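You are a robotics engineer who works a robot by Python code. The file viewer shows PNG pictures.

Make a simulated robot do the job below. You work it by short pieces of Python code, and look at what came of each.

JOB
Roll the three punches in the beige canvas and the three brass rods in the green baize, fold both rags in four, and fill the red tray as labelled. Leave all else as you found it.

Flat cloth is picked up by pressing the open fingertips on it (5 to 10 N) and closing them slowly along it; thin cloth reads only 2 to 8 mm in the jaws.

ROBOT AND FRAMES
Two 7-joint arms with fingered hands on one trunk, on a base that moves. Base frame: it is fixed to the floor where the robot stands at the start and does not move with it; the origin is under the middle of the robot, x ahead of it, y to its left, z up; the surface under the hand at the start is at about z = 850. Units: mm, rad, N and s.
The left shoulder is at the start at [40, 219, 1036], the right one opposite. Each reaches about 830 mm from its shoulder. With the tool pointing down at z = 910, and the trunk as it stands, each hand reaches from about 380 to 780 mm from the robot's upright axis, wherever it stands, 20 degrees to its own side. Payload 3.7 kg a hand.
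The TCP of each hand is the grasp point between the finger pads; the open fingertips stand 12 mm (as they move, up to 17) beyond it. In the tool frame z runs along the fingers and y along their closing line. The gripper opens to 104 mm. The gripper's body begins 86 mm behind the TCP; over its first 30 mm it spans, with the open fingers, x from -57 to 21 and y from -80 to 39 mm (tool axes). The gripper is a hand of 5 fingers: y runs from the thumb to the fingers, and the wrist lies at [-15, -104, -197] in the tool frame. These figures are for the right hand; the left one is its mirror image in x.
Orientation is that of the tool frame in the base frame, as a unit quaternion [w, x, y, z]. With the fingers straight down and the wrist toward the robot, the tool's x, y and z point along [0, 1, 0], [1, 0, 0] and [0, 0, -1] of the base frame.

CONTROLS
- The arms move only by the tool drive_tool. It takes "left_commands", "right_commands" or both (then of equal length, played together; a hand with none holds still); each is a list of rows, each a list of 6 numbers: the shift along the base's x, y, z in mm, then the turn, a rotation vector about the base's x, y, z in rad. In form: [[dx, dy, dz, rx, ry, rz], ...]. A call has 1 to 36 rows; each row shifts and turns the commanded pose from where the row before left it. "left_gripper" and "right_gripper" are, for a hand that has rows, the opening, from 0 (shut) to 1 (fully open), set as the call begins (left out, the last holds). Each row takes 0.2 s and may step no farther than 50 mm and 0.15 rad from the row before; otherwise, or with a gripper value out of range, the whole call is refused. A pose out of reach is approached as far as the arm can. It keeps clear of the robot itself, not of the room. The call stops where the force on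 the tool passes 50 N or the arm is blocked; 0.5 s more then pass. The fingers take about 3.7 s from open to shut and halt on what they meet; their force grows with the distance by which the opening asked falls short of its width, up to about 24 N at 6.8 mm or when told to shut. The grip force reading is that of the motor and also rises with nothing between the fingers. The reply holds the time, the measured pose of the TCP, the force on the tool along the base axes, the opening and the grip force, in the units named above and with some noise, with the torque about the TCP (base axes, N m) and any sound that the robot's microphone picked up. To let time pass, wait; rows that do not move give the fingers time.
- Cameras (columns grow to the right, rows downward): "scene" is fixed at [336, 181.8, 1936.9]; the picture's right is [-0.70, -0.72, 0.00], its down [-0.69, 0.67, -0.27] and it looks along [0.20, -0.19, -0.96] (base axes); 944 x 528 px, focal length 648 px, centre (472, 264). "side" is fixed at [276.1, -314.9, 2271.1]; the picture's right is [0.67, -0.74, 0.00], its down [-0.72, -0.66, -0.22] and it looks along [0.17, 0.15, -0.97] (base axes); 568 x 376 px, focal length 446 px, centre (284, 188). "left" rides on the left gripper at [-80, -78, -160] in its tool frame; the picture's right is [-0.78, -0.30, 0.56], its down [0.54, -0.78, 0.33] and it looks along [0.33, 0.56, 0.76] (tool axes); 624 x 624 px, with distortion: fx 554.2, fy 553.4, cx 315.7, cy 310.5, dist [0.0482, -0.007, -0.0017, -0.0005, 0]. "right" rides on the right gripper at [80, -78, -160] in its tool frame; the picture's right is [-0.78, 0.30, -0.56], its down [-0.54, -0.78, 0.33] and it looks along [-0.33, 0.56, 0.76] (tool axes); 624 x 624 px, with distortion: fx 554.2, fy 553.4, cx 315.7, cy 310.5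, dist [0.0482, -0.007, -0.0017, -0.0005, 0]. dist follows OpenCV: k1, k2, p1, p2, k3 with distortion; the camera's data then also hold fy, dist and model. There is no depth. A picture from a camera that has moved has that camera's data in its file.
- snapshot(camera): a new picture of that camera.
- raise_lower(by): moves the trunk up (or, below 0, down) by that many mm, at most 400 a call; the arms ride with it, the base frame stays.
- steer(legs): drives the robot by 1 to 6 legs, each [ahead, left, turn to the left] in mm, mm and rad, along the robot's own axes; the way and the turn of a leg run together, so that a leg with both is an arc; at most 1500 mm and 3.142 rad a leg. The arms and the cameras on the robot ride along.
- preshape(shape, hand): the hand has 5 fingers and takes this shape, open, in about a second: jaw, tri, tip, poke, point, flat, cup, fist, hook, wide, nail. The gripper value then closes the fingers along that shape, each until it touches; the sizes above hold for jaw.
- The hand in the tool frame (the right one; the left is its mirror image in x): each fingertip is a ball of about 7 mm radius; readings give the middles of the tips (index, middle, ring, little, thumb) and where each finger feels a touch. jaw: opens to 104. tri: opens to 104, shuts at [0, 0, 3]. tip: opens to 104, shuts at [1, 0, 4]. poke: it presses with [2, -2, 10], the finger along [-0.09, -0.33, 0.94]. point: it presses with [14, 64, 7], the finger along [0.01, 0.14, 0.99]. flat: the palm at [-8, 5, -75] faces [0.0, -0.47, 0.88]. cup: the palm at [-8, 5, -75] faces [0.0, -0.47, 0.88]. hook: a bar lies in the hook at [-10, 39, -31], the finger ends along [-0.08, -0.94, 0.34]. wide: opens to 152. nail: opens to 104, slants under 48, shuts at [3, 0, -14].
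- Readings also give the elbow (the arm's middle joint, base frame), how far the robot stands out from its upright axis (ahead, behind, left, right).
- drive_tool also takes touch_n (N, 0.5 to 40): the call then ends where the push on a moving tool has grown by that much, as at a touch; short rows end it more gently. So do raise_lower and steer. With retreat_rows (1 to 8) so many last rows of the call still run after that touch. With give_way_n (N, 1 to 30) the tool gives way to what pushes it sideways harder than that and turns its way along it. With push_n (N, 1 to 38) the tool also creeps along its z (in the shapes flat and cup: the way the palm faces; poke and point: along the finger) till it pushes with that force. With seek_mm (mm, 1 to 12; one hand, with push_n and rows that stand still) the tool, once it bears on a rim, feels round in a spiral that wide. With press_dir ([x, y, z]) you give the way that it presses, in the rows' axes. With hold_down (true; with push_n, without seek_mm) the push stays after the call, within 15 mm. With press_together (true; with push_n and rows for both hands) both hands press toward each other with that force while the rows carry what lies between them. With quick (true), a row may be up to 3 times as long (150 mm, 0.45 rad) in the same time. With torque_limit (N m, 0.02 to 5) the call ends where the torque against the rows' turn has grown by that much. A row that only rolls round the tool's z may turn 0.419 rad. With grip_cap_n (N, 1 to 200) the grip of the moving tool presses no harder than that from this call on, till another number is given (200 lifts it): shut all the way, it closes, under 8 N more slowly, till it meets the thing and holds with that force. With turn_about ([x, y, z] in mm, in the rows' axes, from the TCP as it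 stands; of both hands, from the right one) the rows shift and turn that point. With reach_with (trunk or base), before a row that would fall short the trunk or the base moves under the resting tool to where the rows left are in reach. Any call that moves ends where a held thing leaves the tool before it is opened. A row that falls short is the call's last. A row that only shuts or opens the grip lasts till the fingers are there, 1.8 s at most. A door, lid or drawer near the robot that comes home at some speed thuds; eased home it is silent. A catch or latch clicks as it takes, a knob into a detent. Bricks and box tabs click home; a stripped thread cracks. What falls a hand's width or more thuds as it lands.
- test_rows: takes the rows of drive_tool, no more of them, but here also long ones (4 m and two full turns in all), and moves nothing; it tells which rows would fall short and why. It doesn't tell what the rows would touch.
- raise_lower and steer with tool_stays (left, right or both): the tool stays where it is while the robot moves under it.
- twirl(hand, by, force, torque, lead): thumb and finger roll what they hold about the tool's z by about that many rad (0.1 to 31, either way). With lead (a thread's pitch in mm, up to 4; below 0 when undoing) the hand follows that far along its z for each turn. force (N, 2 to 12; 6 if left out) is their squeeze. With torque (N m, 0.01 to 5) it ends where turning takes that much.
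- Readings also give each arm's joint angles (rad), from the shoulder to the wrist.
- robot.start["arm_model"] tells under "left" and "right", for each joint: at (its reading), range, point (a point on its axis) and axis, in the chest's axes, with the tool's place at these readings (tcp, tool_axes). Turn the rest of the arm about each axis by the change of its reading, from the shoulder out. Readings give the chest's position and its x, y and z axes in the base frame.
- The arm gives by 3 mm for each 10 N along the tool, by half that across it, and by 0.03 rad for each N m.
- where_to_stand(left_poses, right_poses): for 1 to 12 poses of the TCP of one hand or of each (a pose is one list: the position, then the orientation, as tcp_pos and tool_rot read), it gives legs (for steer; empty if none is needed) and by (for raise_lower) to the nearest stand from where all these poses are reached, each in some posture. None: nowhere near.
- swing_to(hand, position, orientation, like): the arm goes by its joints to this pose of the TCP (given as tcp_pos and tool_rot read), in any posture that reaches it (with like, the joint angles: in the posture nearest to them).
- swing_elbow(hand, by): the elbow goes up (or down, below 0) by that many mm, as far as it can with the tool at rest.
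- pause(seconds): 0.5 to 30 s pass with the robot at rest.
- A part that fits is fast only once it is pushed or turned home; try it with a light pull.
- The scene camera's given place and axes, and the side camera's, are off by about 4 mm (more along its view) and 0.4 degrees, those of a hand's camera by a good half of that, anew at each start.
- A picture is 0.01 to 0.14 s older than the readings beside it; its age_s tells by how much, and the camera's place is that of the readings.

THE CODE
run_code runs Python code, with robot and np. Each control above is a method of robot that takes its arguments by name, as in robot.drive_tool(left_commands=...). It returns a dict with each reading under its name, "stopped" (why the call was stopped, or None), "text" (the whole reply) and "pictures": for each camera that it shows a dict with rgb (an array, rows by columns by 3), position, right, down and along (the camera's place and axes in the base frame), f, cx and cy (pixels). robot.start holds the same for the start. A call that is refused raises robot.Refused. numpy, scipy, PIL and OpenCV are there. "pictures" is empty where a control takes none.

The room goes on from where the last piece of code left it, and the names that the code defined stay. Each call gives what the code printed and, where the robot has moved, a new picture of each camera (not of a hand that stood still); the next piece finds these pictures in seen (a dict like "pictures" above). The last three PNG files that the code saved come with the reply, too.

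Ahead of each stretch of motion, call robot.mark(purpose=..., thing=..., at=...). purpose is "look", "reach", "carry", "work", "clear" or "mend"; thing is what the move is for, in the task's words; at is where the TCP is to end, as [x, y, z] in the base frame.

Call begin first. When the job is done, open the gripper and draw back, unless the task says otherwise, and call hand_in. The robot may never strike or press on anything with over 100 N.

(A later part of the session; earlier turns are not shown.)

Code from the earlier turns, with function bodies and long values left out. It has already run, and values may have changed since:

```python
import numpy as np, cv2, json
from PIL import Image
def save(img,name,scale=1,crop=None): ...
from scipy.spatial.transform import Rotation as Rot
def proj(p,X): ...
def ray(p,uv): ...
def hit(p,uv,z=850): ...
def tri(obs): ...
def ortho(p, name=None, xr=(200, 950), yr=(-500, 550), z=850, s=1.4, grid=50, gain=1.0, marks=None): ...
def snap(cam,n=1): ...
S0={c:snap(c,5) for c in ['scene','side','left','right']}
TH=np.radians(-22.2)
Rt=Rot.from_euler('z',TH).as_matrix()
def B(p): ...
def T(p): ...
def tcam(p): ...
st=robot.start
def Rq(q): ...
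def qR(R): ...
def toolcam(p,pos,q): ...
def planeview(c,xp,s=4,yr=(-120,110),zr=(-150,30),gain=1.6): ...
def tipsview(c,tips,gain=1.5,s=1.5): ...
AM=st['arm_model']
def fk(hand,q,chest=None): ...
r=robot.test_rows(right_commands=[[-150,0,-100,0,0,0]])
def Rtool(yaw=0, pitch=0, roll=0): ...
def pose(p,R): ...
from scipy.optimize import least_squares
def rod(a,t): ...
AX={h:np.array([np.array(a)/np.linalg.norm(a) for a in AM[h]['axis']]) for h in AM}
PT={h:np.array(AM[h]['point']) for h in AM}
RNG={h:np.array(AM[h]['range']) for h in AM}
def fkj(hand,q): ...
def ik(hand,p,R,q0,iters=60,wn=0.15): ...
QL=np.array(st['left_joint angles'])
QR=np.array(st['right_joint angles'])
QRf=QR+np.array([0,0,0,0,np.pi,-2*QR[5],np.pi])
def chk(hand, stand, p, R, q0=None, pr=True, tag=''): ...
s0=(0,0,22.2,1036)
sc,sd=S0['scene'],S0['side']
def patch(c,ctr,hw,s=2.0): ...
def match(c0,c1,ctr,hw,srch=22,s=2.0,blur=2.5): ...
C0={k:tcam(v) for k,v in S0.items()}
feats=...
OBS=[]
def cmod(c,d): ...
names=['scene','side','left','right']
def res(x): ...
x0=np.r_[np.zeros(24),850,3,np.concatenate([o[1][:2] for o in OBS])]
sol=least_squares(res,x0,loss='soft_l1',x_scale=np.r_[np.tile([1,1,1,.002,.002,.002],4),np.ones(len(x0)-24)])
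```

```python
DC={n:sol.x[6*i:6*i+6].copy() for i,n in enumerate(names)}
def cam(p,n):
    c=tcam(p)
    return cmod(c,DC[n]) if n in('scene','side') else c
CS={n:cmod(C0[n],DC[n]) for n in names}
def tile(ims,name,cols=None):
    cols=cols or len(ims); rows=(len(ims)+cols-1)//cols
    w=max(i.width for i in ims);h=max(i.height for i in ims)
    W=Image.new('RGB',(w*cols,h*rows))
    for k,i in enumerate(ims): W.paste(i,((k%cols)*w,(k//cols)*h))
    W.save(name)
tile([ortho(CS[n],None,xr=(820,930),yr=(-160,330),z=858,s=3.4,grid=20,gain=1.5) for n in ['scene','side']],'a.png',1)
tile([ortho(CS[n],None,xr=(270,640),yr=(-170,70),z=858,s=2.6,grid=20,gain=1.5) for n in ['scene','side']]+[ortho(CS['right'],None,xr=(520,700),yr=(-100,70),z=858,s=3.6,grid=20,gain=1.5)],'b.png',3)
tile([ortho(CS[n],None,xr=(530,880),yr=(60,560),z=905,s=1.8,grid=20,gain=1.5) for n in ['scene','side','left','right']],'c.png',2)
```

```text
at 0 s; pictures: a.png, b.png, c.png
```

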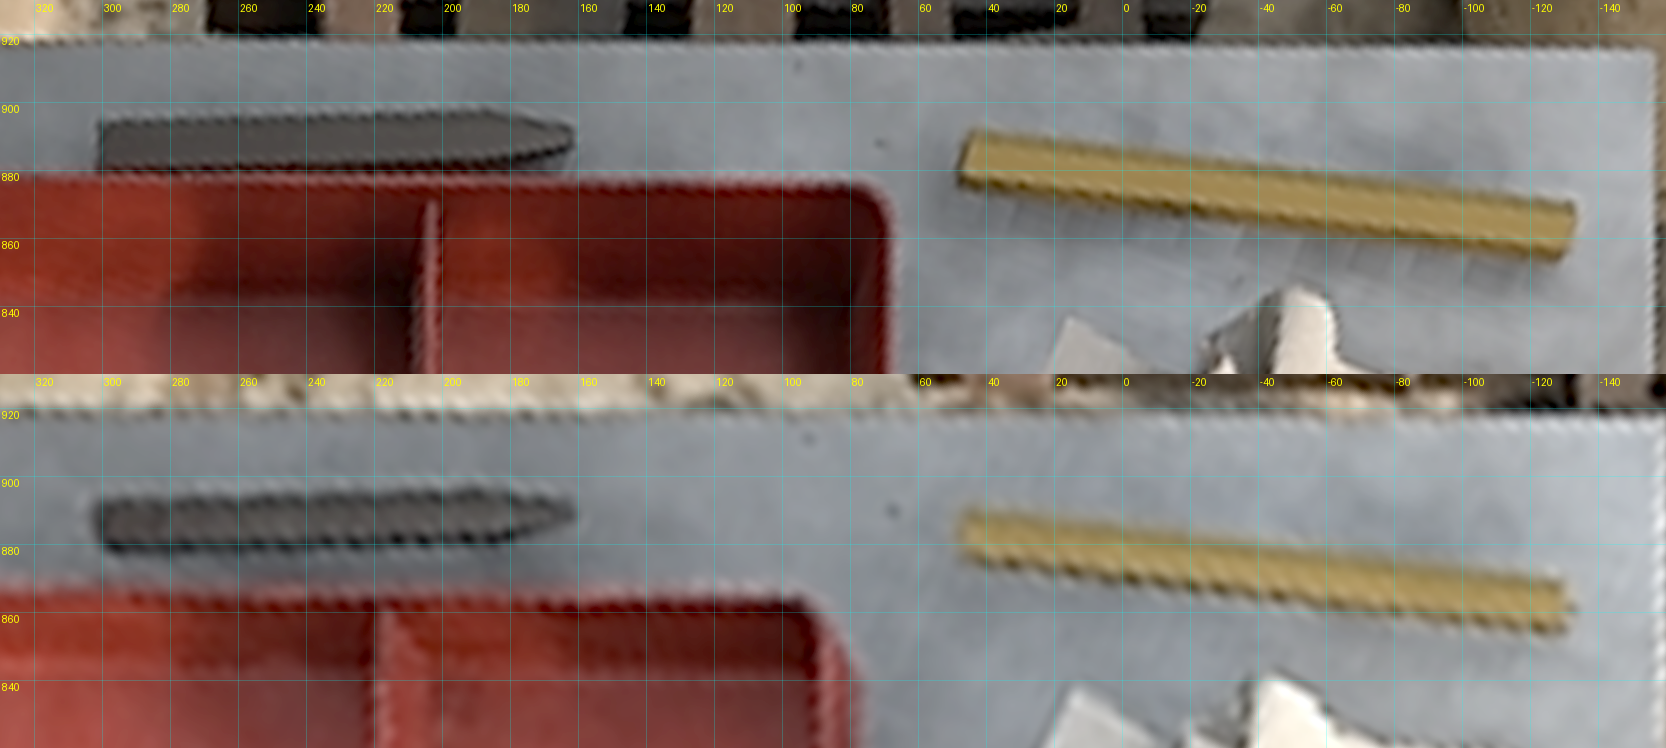

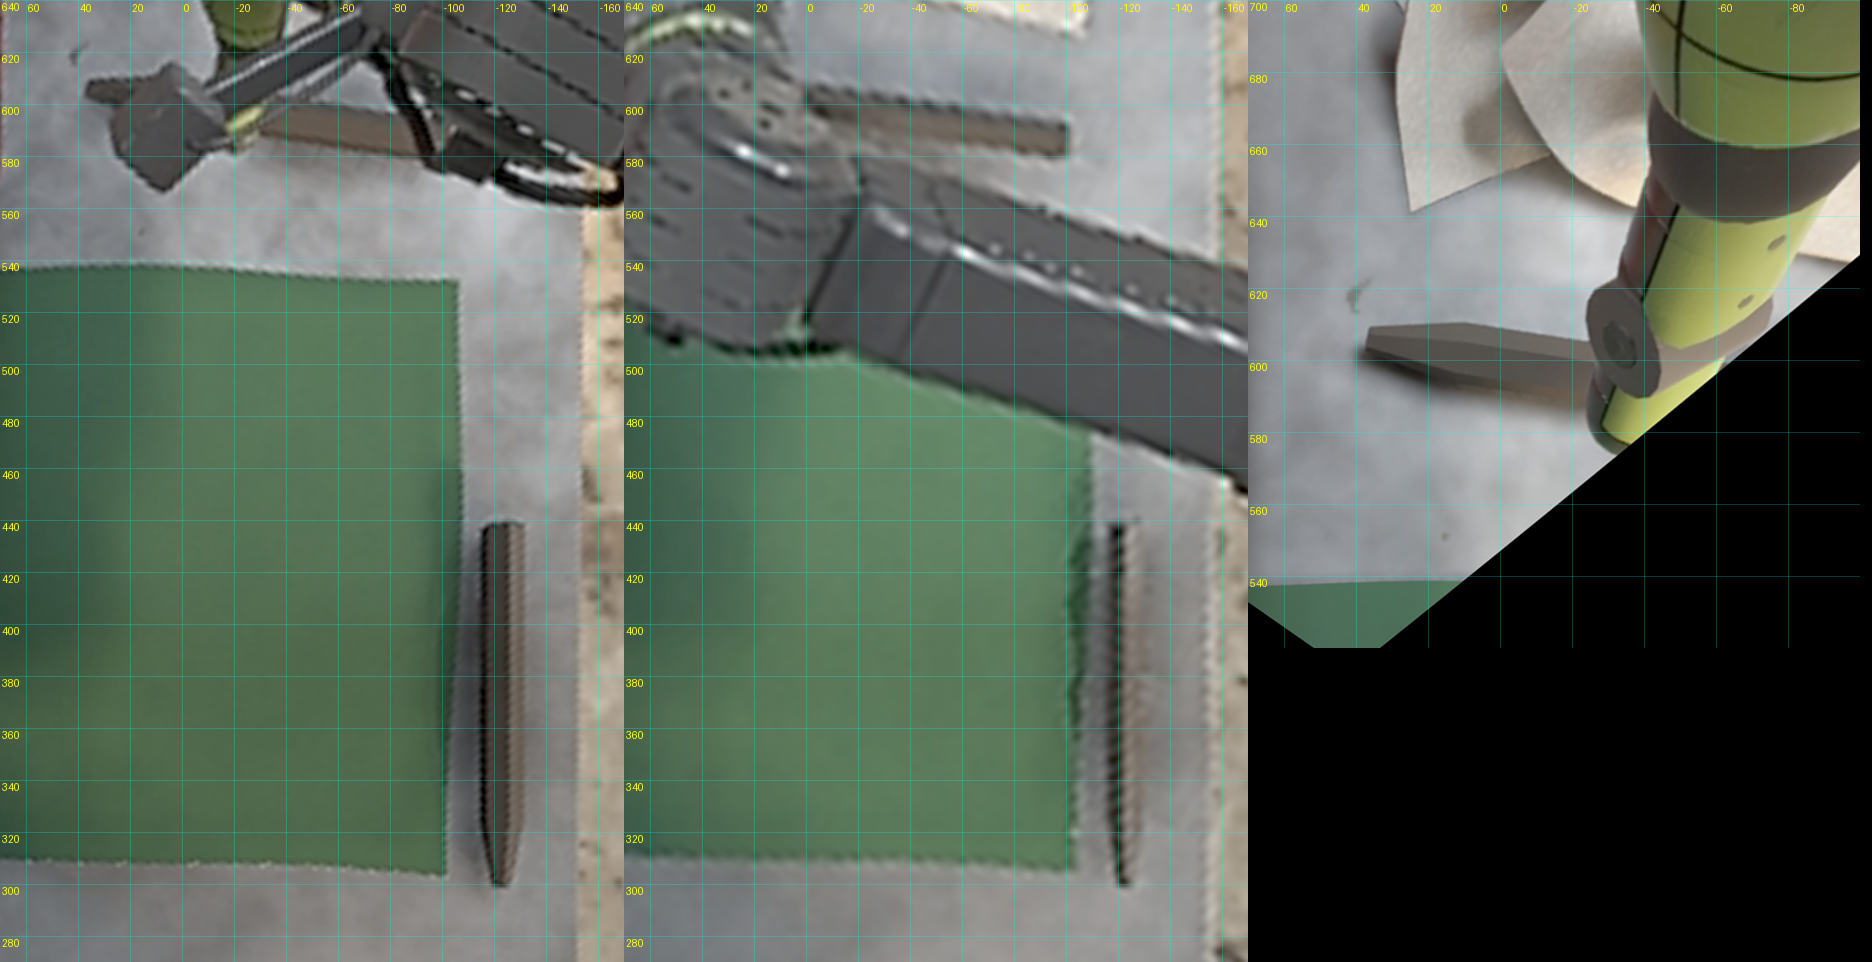

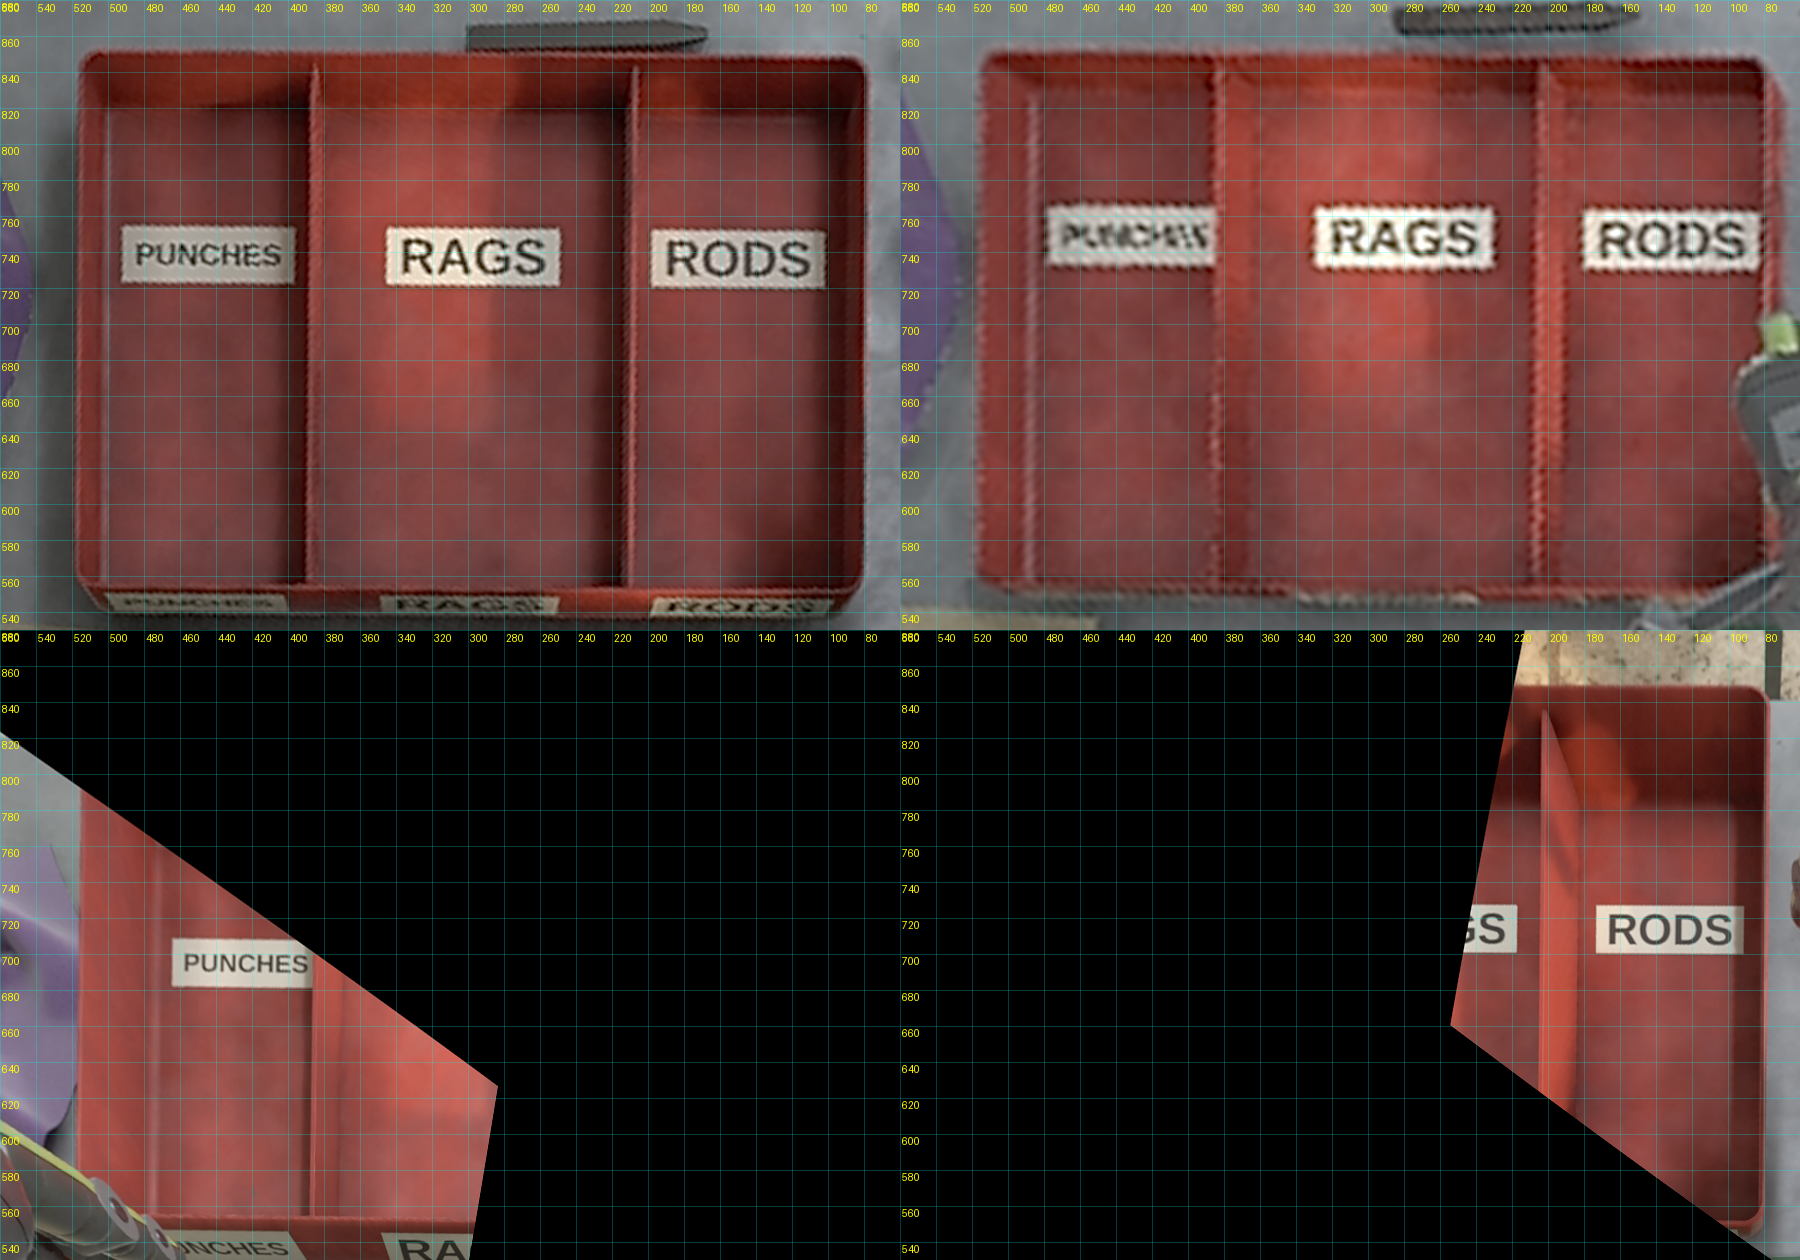

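```python
def wts(l=None,r=None,tag=''):
    kw={}
    if l: kw['left_poses']=[pose(*x) for x in l]
    if r: kw['right_poses']=[pose(*x) for x in r]
    o=robot.where_to_stand(**kw)
    if o.get('legs') is None: print(tag,o['text']); return o
    x,y,h=ST['robot x, y, heading']
    for a,b,t in o['legs']:
        x+=a*np.cos(h)-b*np.sin(h); y+=a*np.sin(h)+b*np.cos(h); h+=t
    print(tag,'stand',np.round(T([x,y,0])[:2]),'heading %.0f'%np.degrees(h-TH),'by',o['by'],o['legs'])
    return o
ST=dict(robot.start)
wts(r=[([1300,300,862],Rtool())],tag='beyond')
wts(r=[([1050,300,862],Rtool())],tag='1050')
wts(l=[([1000,300,862],Rtool())],tag='1000 L')
wts(l=[([893,238,862],Rtool(0,-5))],tag='p3 L')
wts(l=[([893,238,862],Rtool(0,-12))],tag='p3 L12')
wts(r=[([893,238,862],Rtool(0,-5))],tag='p3 R')
wts(l=[([700,1100,862],Rtool())],tag='wall')
wts(l=[([873,-42,862],Rtool(-8))],tag='r3 L')
wts(r=[([873,-42,862],Rtool(-8))],tag='r3 R')
wts(r=[([900,300,600],Rtool(0,90))],tag='under')
```

```text
beyond legs: None
by: None
1050 stand [ 810. -391.] heading 112 by 0.0 [[600.0, -675.0, 0.0], [0.0, 0.0, 1.571]]
1000 L stand [ 810. -391.] heading 7 by 0.0 [[600.0, -675.0, 0.0], [0.0, 0.0, -0.262]]
p3 L stand [107. 129.] heading -68 by 0.0 [[150.0, 75.0, 0.0], [0.0, 0.0, -1.571]]
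p3 L12 stand [ 740. -420.] heading 22 by 0.0 [[525.0, -675.0, 0.0]]
p3 R stand [217. 256.] heading 22 by 100.0 [[300.0, 150.0, 0.0]]
wall stand [229. 423.] heading -8 by 100.0 [[375.0, 300.0, 0.0], [0.0, 0.0, -0.524]]
r3 L stand [ 406. -396.] heading 22 by 0.0 [[225.0, -525.0, 0.0]]
r3 R stand [107. 129.] heading 37 by 0.0 [[150.0, 75.0, 0.0], [0.0, 0.0, 0.262]]
under stand [ 78. 199.] heading 82 by -200.0 [[150.0, 150.0, 0.0], [0.0, 0.0, 1.047]]
at 0 s; pictures: scene, side
```

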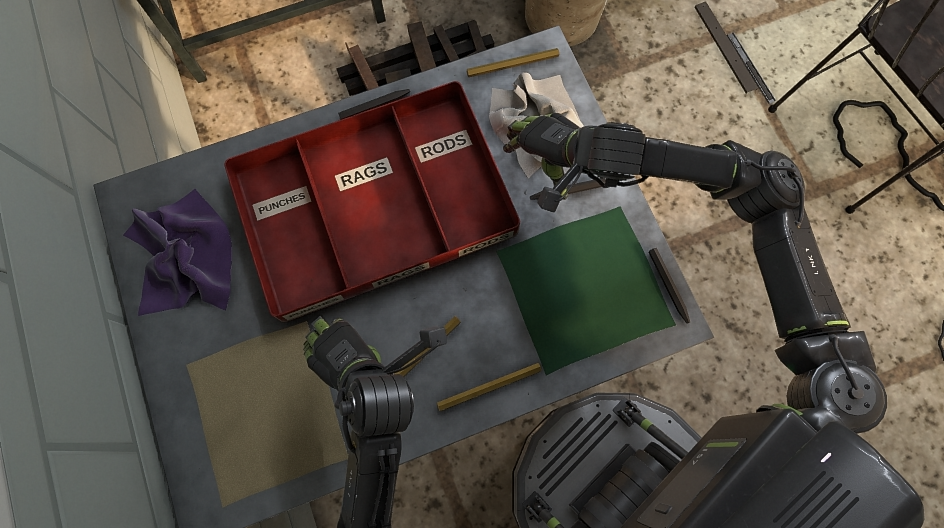

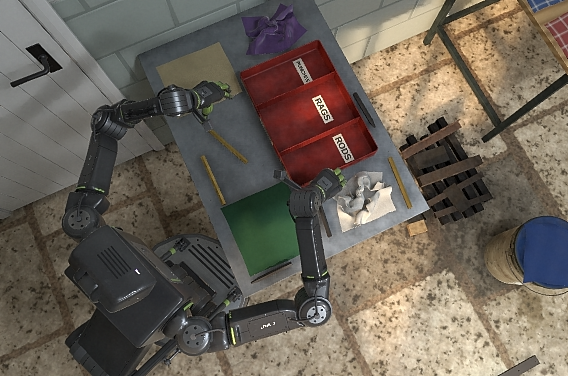

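```python
for zc in (1150,):
  S1=(-100,170,0,zc)
  print('S1',S1)
  for nm,h,p,R in [('r1','right',[322,232,862],Rtool(0)),('r2','right',[412,325,862],Rtool(22)),('bz','right',[390,15,862],Rtool(0)),
     ('p1','right',[372,-122,862],Rtool(90)),('p2','right',[594,-37,862],Rtool(-8)),('cv','right',[370,330,862],Rtool(0)),
     ('r2','left',[412,325,862],Rtool(22)),('r1','left',[322,232,862],Rtool(0)),('bz','left',[390,15,862],Rtool(0)),
     ('drag0','left',[425,505,862],Rtool(0)),('drag1','left',[395,245,862],Rtool(0)),
     ('flapL','left',[295,410,862],Rtool(-20)),('flapR','right',[295,250,862],Rtool(20)),('farL','left',[490,410,862],Rtool(-20)),('farR','right',[490,250,862],Rtool(20))]:
    chk(h,S1,p,R,tag=nm)
    if h=='right': chk(h,S1,p,R,QR,tag='   unflipped')
  S2=(205,110,0,zc)
  print('S2',S2)
  for nm,h,p,R in [('p3','left',[893,238,862],Rtool(0,-8)),('r3','right',[873,-42,862],Rtool(-7))]:
    chk(h,S2,p,R,tag=nm)
```

```text
S1 (-100, 170, 0, 1150)
r1 right err 0.0 0.00 q [ 1.38  0.14 -1.7   1.87  0.72 -1.61  1.77] margin 0.40 j6 elbow [ 253.  -73. 1090.]
   unflipped right err 0.0 0.00 q [ 1.61  0.08 -1.92  1.87 -2.27  1.43 -1.19] margin 0.48 j2 elbow [ 259.  -56. 1158.]
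r2 right err 0.0 0.00 q [ 1.24 -0.06 -1.45  1.33  0.67 -1.27  1.05] margin 0.34 j2 elbow [ 241.  -10. 1052.]
   unflipped right err 0.0 0.00 q [ 1.5  -0.07 -1.79  1.33 -2.22  1.07 -1.88] margin 0.33 j2 elbow [ 255.   -7. 1124.]
bz right err 0.0 0.00 q [ 1.08  0.79 -1.3   2.02  0.64 -1.39  1.2 ] margin 0.49 j4 elbow [ 153. -262. 1045.]
   unflipped right err 0.0 0.00 q [ 1.32  0.81 -1.58  2.02 -2.44  1.28 -1.8 ] margin 0.42 j5 elbow [ 167. -266. 1093.]
p1 right err 0.0 0.00 q [ 0.98  0.99 -0.97  1.43  1.86 -1.4  -1.28] margin 0.61 j6 elbow [ 104. -305. 1055.]
   unflipped right err 55.9 1.45 q [ 0.89  0.76 -0.62  1.25 -1.54  1.63 -2.98] margin 0.02 j7 elbow [ 137. -258. 1013.]
p2 right err 0.0 0.00 q [ 1.22  0.42 -1.17  1.    0.75 -1.1   0.74] margin 0.82 j2 elbow [ 223. -163. 1057.]
   unflipped right err 0.0 0.00 q [ 1.45  0.46 -1.67  1.   -2.08  0.92 -2.24] margin 0.76 j7 elbow [ 233. -171. 1114.]
cv right err 0.0 0.00 q [ 1.32 -0.17 -1.6   1.38  0.68 -1.54  1.57] margin 0.24 j2 elbow [ 241.   23. 1073.]
   unflipped right err 0.0 0.00 q [ 1.54 -0.2  -1.84  1.38 -2.21  1.36 -1.4 ] margin 0.20 j2 elbow [ 248.   32. 1136.]
r2 left err 0.0 0.00 q [ 1.17  0.65 -1.37  1.89  0.61 -1.62  1.55] margin 0.39 j6 elbow [ 186.  566. 1051.]
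r1 left err 0.0 0.00 q [ 1.18  0.56 -1.5   2.16  0.58 -1.63  1.54] margin 0.35 j4 elbow [ 201.  540. 1046.]
bz left err 0.0 0.00 q [ 1.27 -0.16 -1.52  1.33  0.62 -1.53  1.48] margin 0.24 j2 elbow [ 238.  320. 1060.]
drag0 left err 0.0 0.00 q [ 0.78  1.09 -0.85  1.8   0.87 -1.1   0.65] margin 0.71 j4 elbow [  65.  663. 1046.]
drag1 left err 0.0 0.00 q [ 1.11  0.54 -1.33  1.92  0.58 -1.51  1.28] margin 0.49 j6 elbow [ 196.  536. 1030.]
flapL left err 0.0 0.00 q [ 0.58  1.26 -0.85  2.31  0.82 -1.05  0.7 ] margin 0.21 j4 elbow [  15.  686. 1064.]
flapR right err 0.0 0.00 q [ 1.26  0.19 -1.6   1.97  0.62 -1.51  1.43] margin 0.49 j6 elbow [ 241.  -91. 1054.]
   unflipped right err 0.0 0.00 q [ 1.53  0.15 -1.85  1.97 -2.38  1.32 -1.48] margin 0.48 j5 elbow [ 258.  -78. 1134.]
farL left err 0.0 0.00 q [ 0.96  0.78 -0.93  1.52  0.99 -1.09  0.25] margin 0.92 j6 elbow [ 142.  601. 1025.]
farR right err 0.0 0.00 q [ 1.23  0.06 -1.35  1.19  0.73 -1.16  0.82] margin 0.46 j2 elbow [ 243.  -50. 1051.]
   unflipped right err 0.0 0.00 q [ 1.49  0.07 -1.76  1.19 -2.13  0.95 -2.12] margin 0.47 j2 elbow [ 258.  -51. 1121.]
S2 (205, 110, 0, 1150)
p3 left err 0.0 0.00 q [ 1.26  0.19 -1.08  0.77  0.81 -1.19  0.52] margin 0.59 j2 elbow [ 549.  373. 1064.]
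r3 right err 0.0 0.00 q [ 1.21  0.4  -1.22  1.16  0.7  -1.19  0.89] margin 0.80 j2 elbow [ 529. -216. 1052.]
at 0 s; pictures: none, as the robot has not moved
```

```python
from scipy.spatial.transform import Slerp
def upd(r):
    for k,v in r.items():
        if k not in('pictures','text'): ST[k]=v
    return r
def cur(h): return T(ST[h+'_tcp_pos']), Rt.T@Rq(ST[h+'_tool_rot'])
def ypr(R):
    R0=np.array([[0,1,0],[1,0,0],[0,0,-1.]]).T
    y,p,r=Rot.from_matrix(R@R0.T).as_euler('ZYX',degrees=True); return np.round([y,-p,r],1)
def tips(h):
    p,R=cur(h); return np.array(ST[h+'_fingertips'])@R.T+p
def stand():
    x,y,hd=ST['robot x, y, heading']; s=T([x,y,0]); return (s[0],s[1],np.degrees(hd-TH),ST['chest position'][2])
KNOWN=set(robot.start.keys())
def show(r,hs=('left','right')):
    print('t',ST['t'],'stopped',r.get('stopped'),'stand',np.round(stand(),0),{k:v for k,v in r.items() if k not in KNOWN})
    for h in hs:
        p,R=cur(h)
        print(' ',h,np.round(p,1),'ypr',ypr(R),'F',np.round(T(ST[h+'_force']),1),'M',np.round(T(ST[h+'_moment']),2),'w',ST[h+'_grip_width'],'gf',ST[h+'_grasp_force'],'el',np.round(T(ST[h+'_elbow'])),'q',np.round(ST[h+'_joint angles'],2))
def dense(h,wps,start=None,v=40,w=0.12,sm=2.0):
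    p0,R0=start if start is not None else cur(h)
    ts=[0];P=[p0];Rs=[R0]
    for wp in wps:
        p=P[-1] if wp[0] is None else np.array(wp[0],float); R=Rs[-1] if len(wp)<2 or wp[1] is None else wp[1]; vv=wp[2] if len(wp)>2 else v
        dt=max(np.linalg.norm(p-P[-1])/vv,np.linalg.norm(Rot.from_matrix(R@Rs[-1].T).as_rotvec())/w,1e-3) if vv>0 else -vv
        ts.append(ts[-1]+dt);P.append(p);Rs.append(R)
    ts=np.array(ts);P=np.array(P); K=10
    tt=np.linspace(0,ts[-1],max(2,int(ts[-1]*K)+1))
    X=np.stack([np.interp(tt,ts,P[:,i]) for i in range(3)],1)
    rv=(Slerp(ts,Rot.from_matrix(np.array(Rs)))(tt)*Rot.from_matrix(R0).inv()).as_rotvec()
    Z=np.hstack([X,rv]); m=int(sm*K)
    if m>1:
        Z=np.vstack([np.repeat(Z[:1],m-1,0),Z,np.repeat(Z[-1:],m-1,0)])
        Z=np.stack([np.convolve(Z[:,i],np.ones(m)/m,'valid') for i in range(6)],1)
    return Z,R0
def torows(Z,R0,n):
    s=np.linspace(0,len(Z)-1,n+1); Y=np.stack([np.interp(s,np.arange(len(Z)),Z[:,i]) for i in range(6)],1)
    Rr=Rot.from_rotvec(Y[:,3:])
    return [list(map(float,np.r_[B(Y[i+1,:3]-Y[i,:3]),B((Rr[i+1]*Rr[i].inv()).as_rotvec())])) for i in range(n)]
def plan(L=None,R=None,v=40,w=0.12,sm=2.0,nmin=1):
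    D={h:dense(h,x,v=v,w=w,sm=sm) for h,x in(('left',L),('right',R)) if x is not None}
    n=max(nmin,max(int(np.ceil((len(Z)-1)/10)) for Z,_ in D.values()))
    return {h+'_commands':torows(Z,R0,n) for h,(Z,R0) in D.items()}
def test(cmd):
    r=robot.test_rows(**cmd); return r['text'].split('\n')[0] if 'short' not in r['text'] else r['text']
def go(L=None,R=None,gl=None,gr=None,v=40,w=0.12,sm=2.0,nmin=1,tail=0,check=True,quiet=False,**kw):
    cmd=plan(L,R,v,w,sm,nmin)
    for k in cmd: cmd[k]=cmd[k]+[[0.]*6]*tail
    n=len(list(cmd.values())[0])
    if check and n<=36:
        t=test(cmd)
        if 'short' in t: raise RuntimeError(t)
    if gl is not None: kw['left_gripper']=gl
    if gr is not None: kw['right_gripper']=gr
    for i in range(0,n,36):
        r=upd(robot.drive_tool(**{k:c[i:i+36] for k,c in cmd.items()},**kw))
        if r['stopped']: break
    if not quiet or r['stopped']: show(r,[k.split('_')[0] for k in cmd])
    return r
def still(hs,n=3,gl=None,gr=None,**kw):
    if gl is not None: kw['left_gripper']=gl
    if gr is not None: kw['right_gripper']=gr
    r=upd(robot.drive_tool(**{h+'_commands':[[0.]*6]*n for h in hs},**kw)); show(r,hs); return r
def mark(purpose,thing,p): robot.mark(purpose=purpose,thing=thing,at=[float(x) for x in np.round(B(p),1)])
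def leg_to(u,v,hd):
    s=stand(); th=np.radians(hd-s[2]); h=np.radians(s[2])
    d=np.array([[np.cos(h),np.sin(h)],[-np.sin(h),np.cos(h)]])@np.array([u-s[0],v-s[1]])
    if abs(th)>1e-3: d=np.linalg.solve(np.array([[np.sin(th),-(1-np.cos(th))],[1-np.cos(th),np.sin(th)]])/th,d)
    return [float(d[0]),float(d[1]),float(th)]
mark('reach','brass rod',[322,232,862])
r=upd(robot.raise_lower(by=120)); show(r)
lg=leg_to(-100,160,0); print(lg)
r=upd(robot.steer(legs=[lg])); show(r)
```

```text
t 2.1 stopped None stand [  -3.    3.   22. 1154.] {}
  left [ 429.8  399.4 1096.7] ypr [21.7 -0.3  0.2] F [-0.1  0.2  0.4] M [-0.03  0.01 -0.01] w 103.6 gf 0.0 el [ 118.  488. 1123.] q [ 1.39  0.68 -0.83  1.73  0.99 -1.78  0.74]
  right [ 609.8   38.8 1094.3] ypr [21.8  0.  -0.3] F [-0.2  0.   0.4] M [-0.01  0.01 -0.01] w 103.6 gf 0.0 el [ 430. -255. 1149.] q [ 1.51  0.66 -1.02  1.6  -2.12  1.66 -2.37]
[-65.02733861799182, 174.2142651600295, -0.39246309394274115]
t 4.2 stopped None stand [-9.700e+01  1.580e+02 -1.000e+00  1.154e+03] {}
  left [ 457.1  356.4 1097.6] ypr [-1.4 -0.3  0. ] F [-0.1  0.2 -0.2] M [-0.03 -0.01 -0.01] w 103.6 gf 0.1 el [ 205.  559. 1123.] q [ 1.39  0.68 -0.83  1.73  0.99 -1.78  0.74]
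  right [ 481.1  -46.  1095.6] ypr [-1.2 -0.  -0.3] F [-0.6 -0.2  0. ] M [ 0.03 -0.08  0.  ] w 103.6 gf 0.1 el [ 201. -247. 1149.] q [ 1.51  0.65 -1.01  1.6  -2.12  1.66 -2.37]
at 4 s; pictures: scene, right, left, side
```

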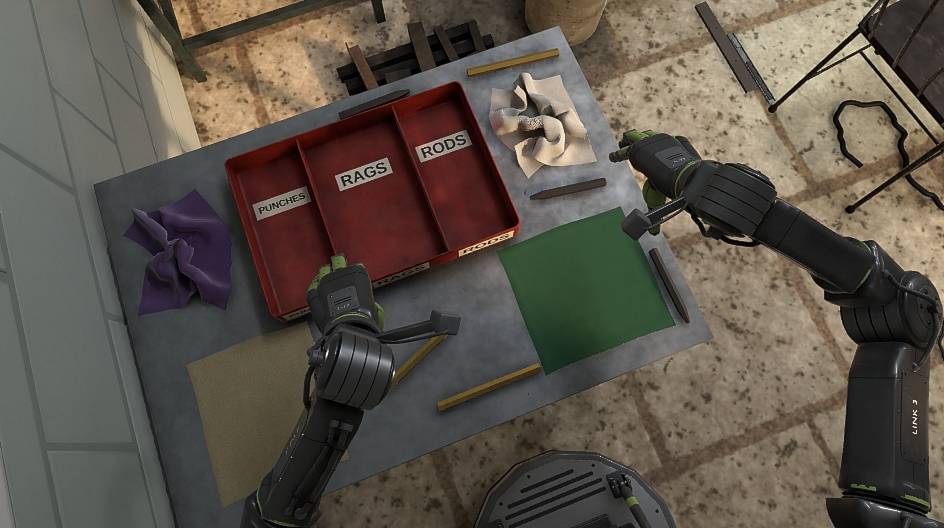

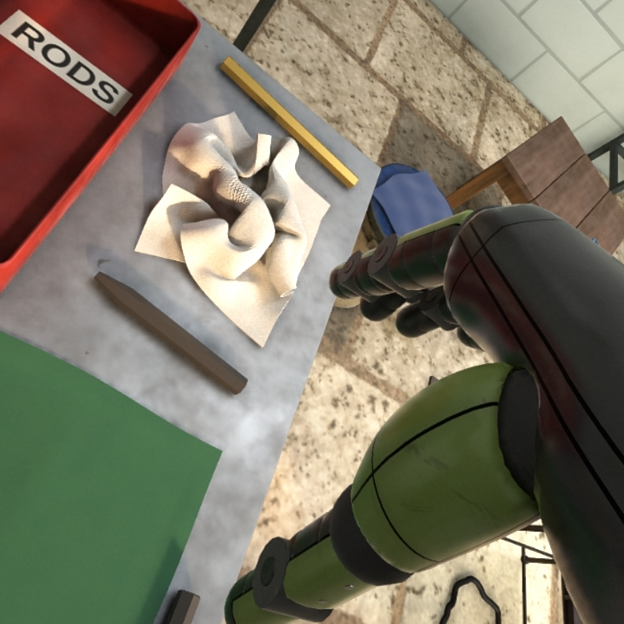

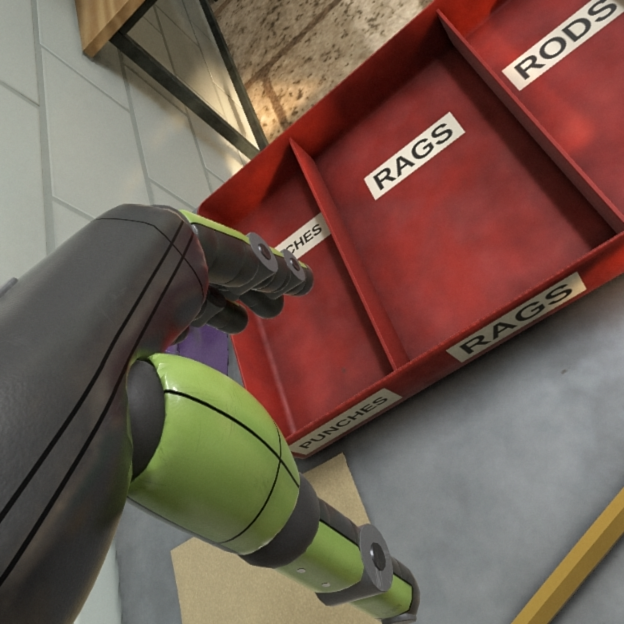

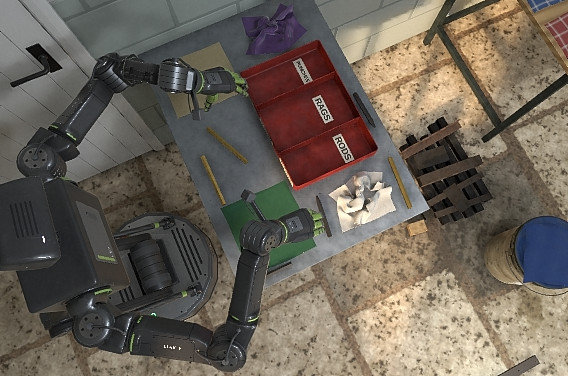

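```python
S1p={c:cam(snap(c,3),c) for c in names}
tile([ortho(S1p[n],None,xr=(280,560),yr=(100,520),z=858,s=2.2,grid=20,gain=1.5) for n in ['scene','side','left']],'a.png',2)
tile([ortho(S1p[n],None,xr=(400,930),yr=(-170,140),z=851,s=2.2,grid=20,gain=1.1) for n in ['scene','right']],'b.png',2)
for nm,ctr,hw,c in [('RODS',[760,140,853],(24,45),'right'),('bz',[533,-106,851],(15,15),'right'),('p2',[590,-90,858],(14,20),'right'),('r3',[882,35,858],(14,20),'right'),('RAGS',[760,300,853],(24,55),'left'),('RODS',[760,175,853],(24,25),'left')]:
    X,sco=match(S1p['scene'],S1p[c],ctr,hw); print(nm,c,np.round(X-ctr,1),round(float(sco),2))
```

```text
RODS right [ 1.9 -3.5  0. ] 0.99
bz right [ 0.4 -5.2  0. ] 1.0
p2 right [ 0.7 -5.3  0. ] 0.96
r3 right [ 4.6 -3.5  0. ] 0.81
RAGS left [-8.1  0.6  0. ] 0.98
RODS left [-8.9  2.1  0. ] 0.99
at 4 s; pictures: a.png, b.png
```

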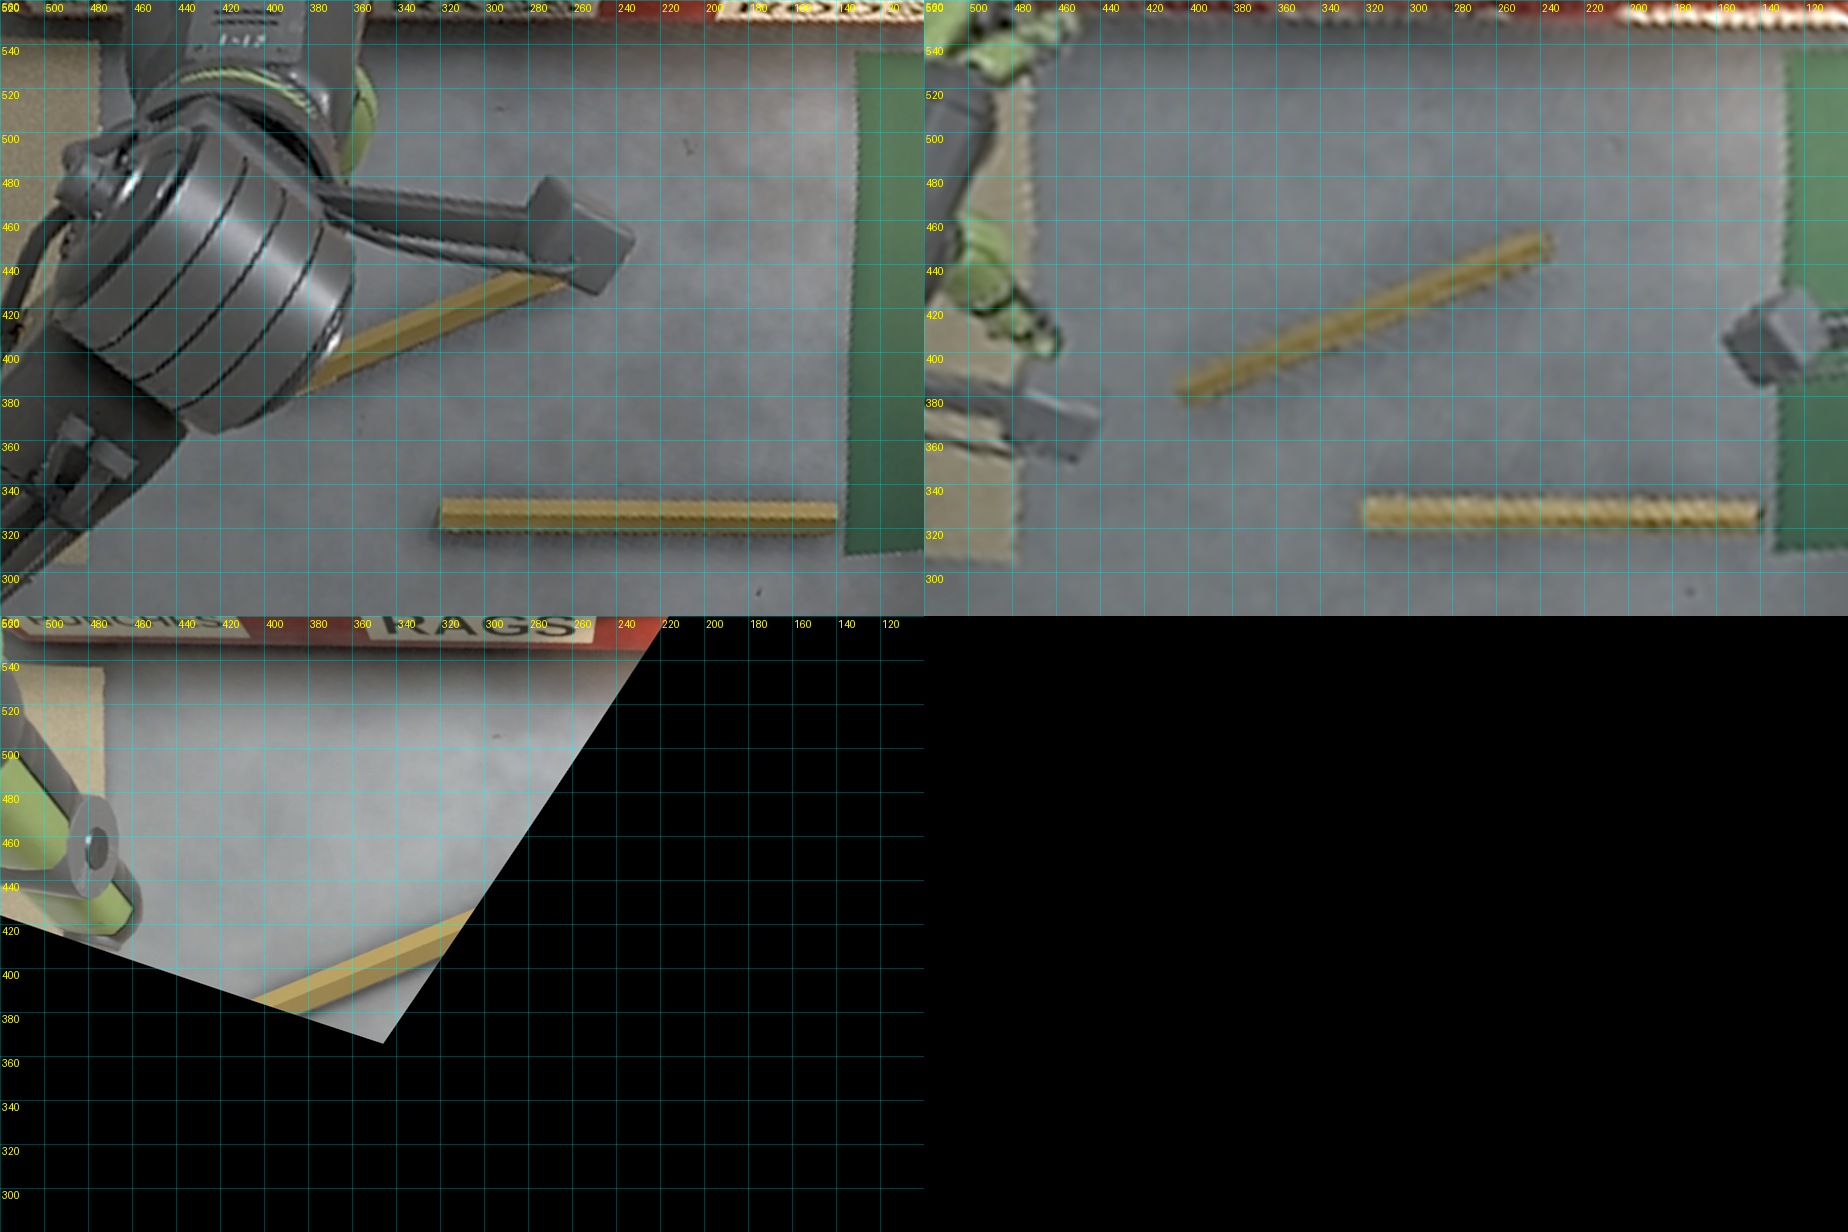

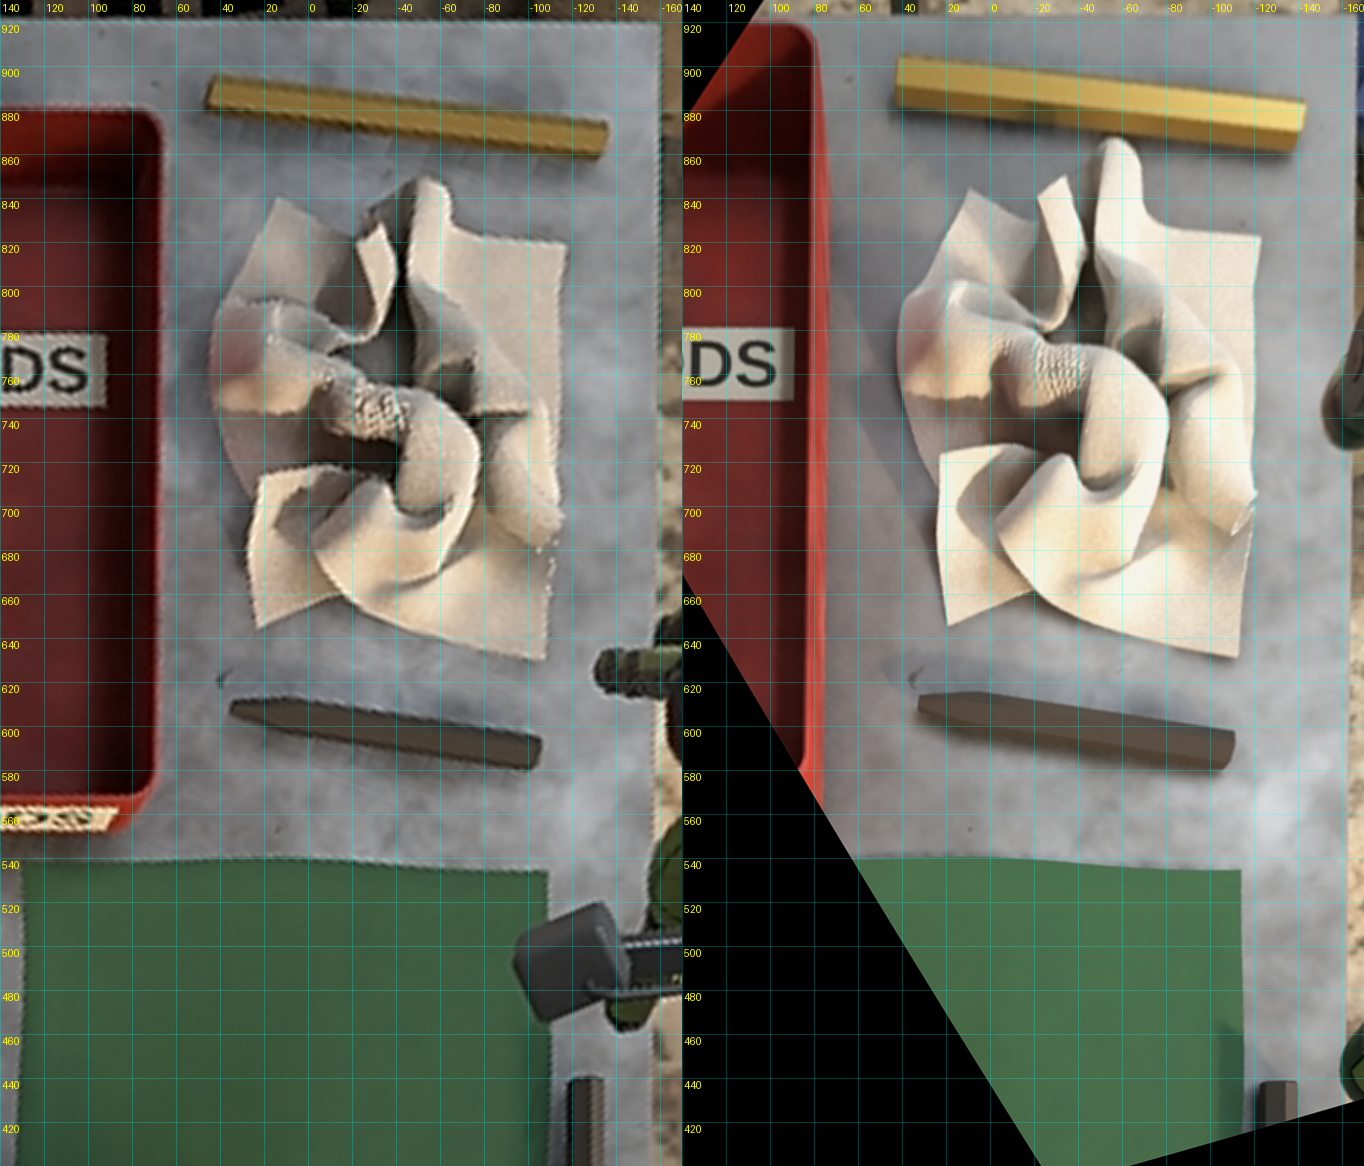

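```python
mark('reach','beige canvas',[425,505,862])
go(L=[([430,540,935],Rtool(0))],gl=0.85)
s=stand()
q,ep,er,mg,el=chk('right',s,[325,230,960],Rtool(-0.6),QRf)
mark('reach','brass rod',[325.5,230,864])
ps=pose([325,230,960],Rtool(-0.6))
try:
    r=upd(robot.swing_to(hand='right',position=ps[:3],orientation=ps[3:],like=[float(x) for x in q])); show(r); print(r['text'])
except robot.Refused as e: print('refused',e)
```

```text
t 6.8 stopped None stand [-9.700e+01  1.580e+02 -1.000e+00  1.154e+03] {"left joints allow a turn about the tool's z of": [2.094, -2.967]}
  left [428.8 538.5 935.4] ypr [ 0.   0.1 -0.1] F [0.1 0.1 0. ] M [-0.03  0.01 -0.01] w 87.8 gf 0.1 el [  56.  665. 1081.] q [ 0.83  1.21 -0.71  1.79  1.06 -1.19  0.5 ]
 right err 0.0 0.00 q [ 1.74  0.08 -1.72  1.88  1.06 -1.55  1.84] margin 0.46 j6 elbow [ 255.  -71. 1206.]
t 12.7 stopped None stand [-9.700e+01  1.580e+02 -1.000e+00  1.154e+03] {}
  left [429.1 538.8 935.7] ypr [ 0.   0.1 -0.1] F [ 0.  -0.1 -0.2] M [ 0.02 -0.01  0.01] w 87.8 gf 0.2 el [  56.  664. 1083.] q [ 0.85  1.21 -0.73  1.79  1.06 -1.18  0.5 ]
  right [325.  230.6 959.9] ypr [-0.6 -0.2 -0.1] F [ 0.  -0.1  0.2] M [0.01 0.01 0.  ] w 103.9 gf 0.1 el [ 257.  -74. 1195.] q [ 1.7   0.08 -1.68  1.88  1.04 -1.59  1.82]
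t: 12.7
left_tcp_pos: [600.9, 336.7, 935.7]
left_tool_rot: [0.001, 0.83, 0.558, 0.0]
left_force: [0.0, -0.1, -0.2]
left_moment: [0.01, -0.02, 0.01]
left_grip_width: 87.8
left_grasp_force: 0.2
left_shape: jaw
left_fingertips: [[-5.8, 51.3, 4.0], [10.8, 51.4, 4.2], [27.0, 51.5, 0.1], [43.3, 51.3, -15.4], [-0.1, -52.4, 3.1]]
left_joint angles: [0.846, 1.208, -0.731, 1.787, 1.065, -1.185, 0.503]
left_elbow: [302.9, 594.0, 1083.0]
right_tcp_pos: [388.0, 90.7, 959.9]
right_tool_rot: [-0.001, 0.833, 0.553, -0.002]
right_force: [0.0, -0.1, 0.2]
right_moment: [0.01, 0.01, 0.0]
right_grip_width: 103.9
right_grasp_force: 0.1
right_shape: jaw
right_fingertips: [[4.9, 58.2, 3.0], [-11.5, 59.2, 4.1], [-27.5, 59.3, 0.4], [-43.7, 57.6, -18.6], [0.0, -58.9, 1.1]]
right_joint angles: [1.705, 0.08, -1.677, 1.88, 1.042, -1.592, 1.82]
right_elbow: [210.0, -165.9, 1195.0]
trunk travel left (down, up): [-392.0, 80.0]
robot x, y, heading: [-30.5, 183.3, -0.4]
stands out: [590.0, 350.0, 590.0, 280.0]
chest position: [-25.4, 181.7, 1154.1]
chest axes: [[0.9201, -0.3917, -0.002], [0.3917, 0.9201, -0.0022], [0.0027, 0.0012, 1.0]]
at 13 s; pictures: scene, right, left, side
```

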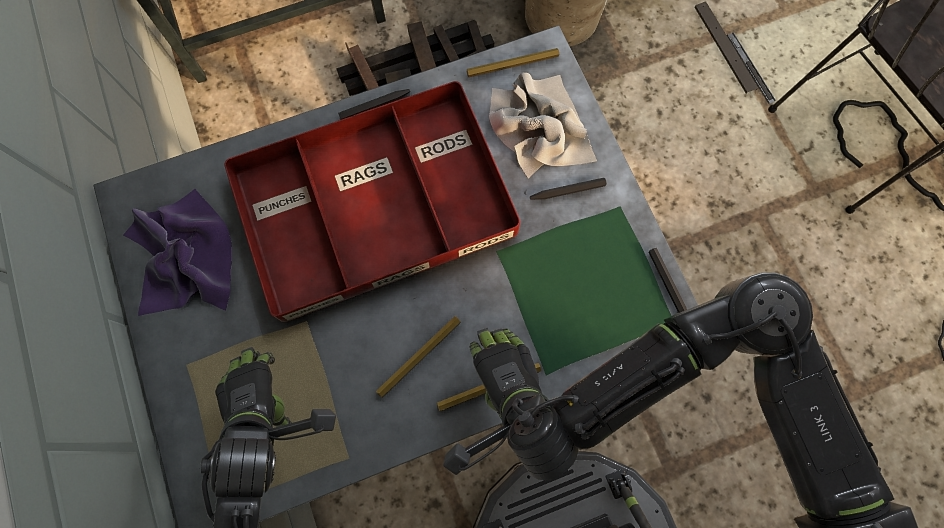

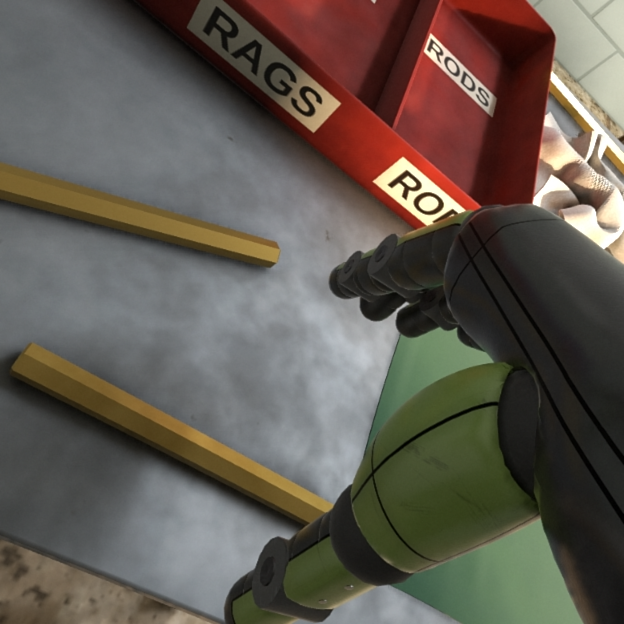

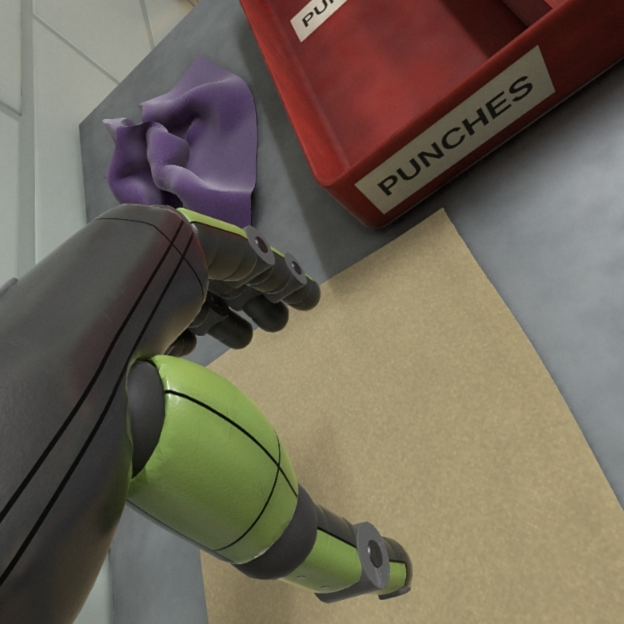

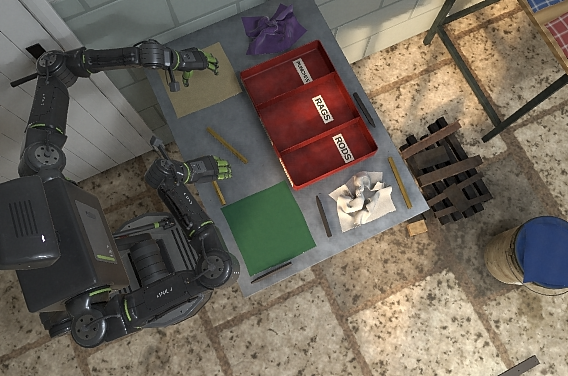

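```python
c=CS['side']
for nm,uv,vv in [('plate top',(31,47),772),('plate bottom',(53,71),772),('lever root',(46,70),715),('lever end',(12,84),715)]:
    d=ray(c,np.array(uv,float)); t=(vv-c['position'][1])/d[1]; print(nm,np.round(c['position']+t*d))
def G(n): return cam(seen[n],n)
save(S0['side']['rgb'],'b.png',6,(0,10,160,150))
tile([ortho(G(n),None,xr=(260,480),yr=(120,420),z=858,s=3,grid=20,gain=1.3) for n in ['scene','right']],'a.png',2)
```

```text
plate top [  12.  772. 1074.]
plate bottom [  5. 772. 931.]
lever root [  14.  715. 1028.]
lever end [ -93.  715. 1029.]
at 13 s; pictures: b.png, a.png
```

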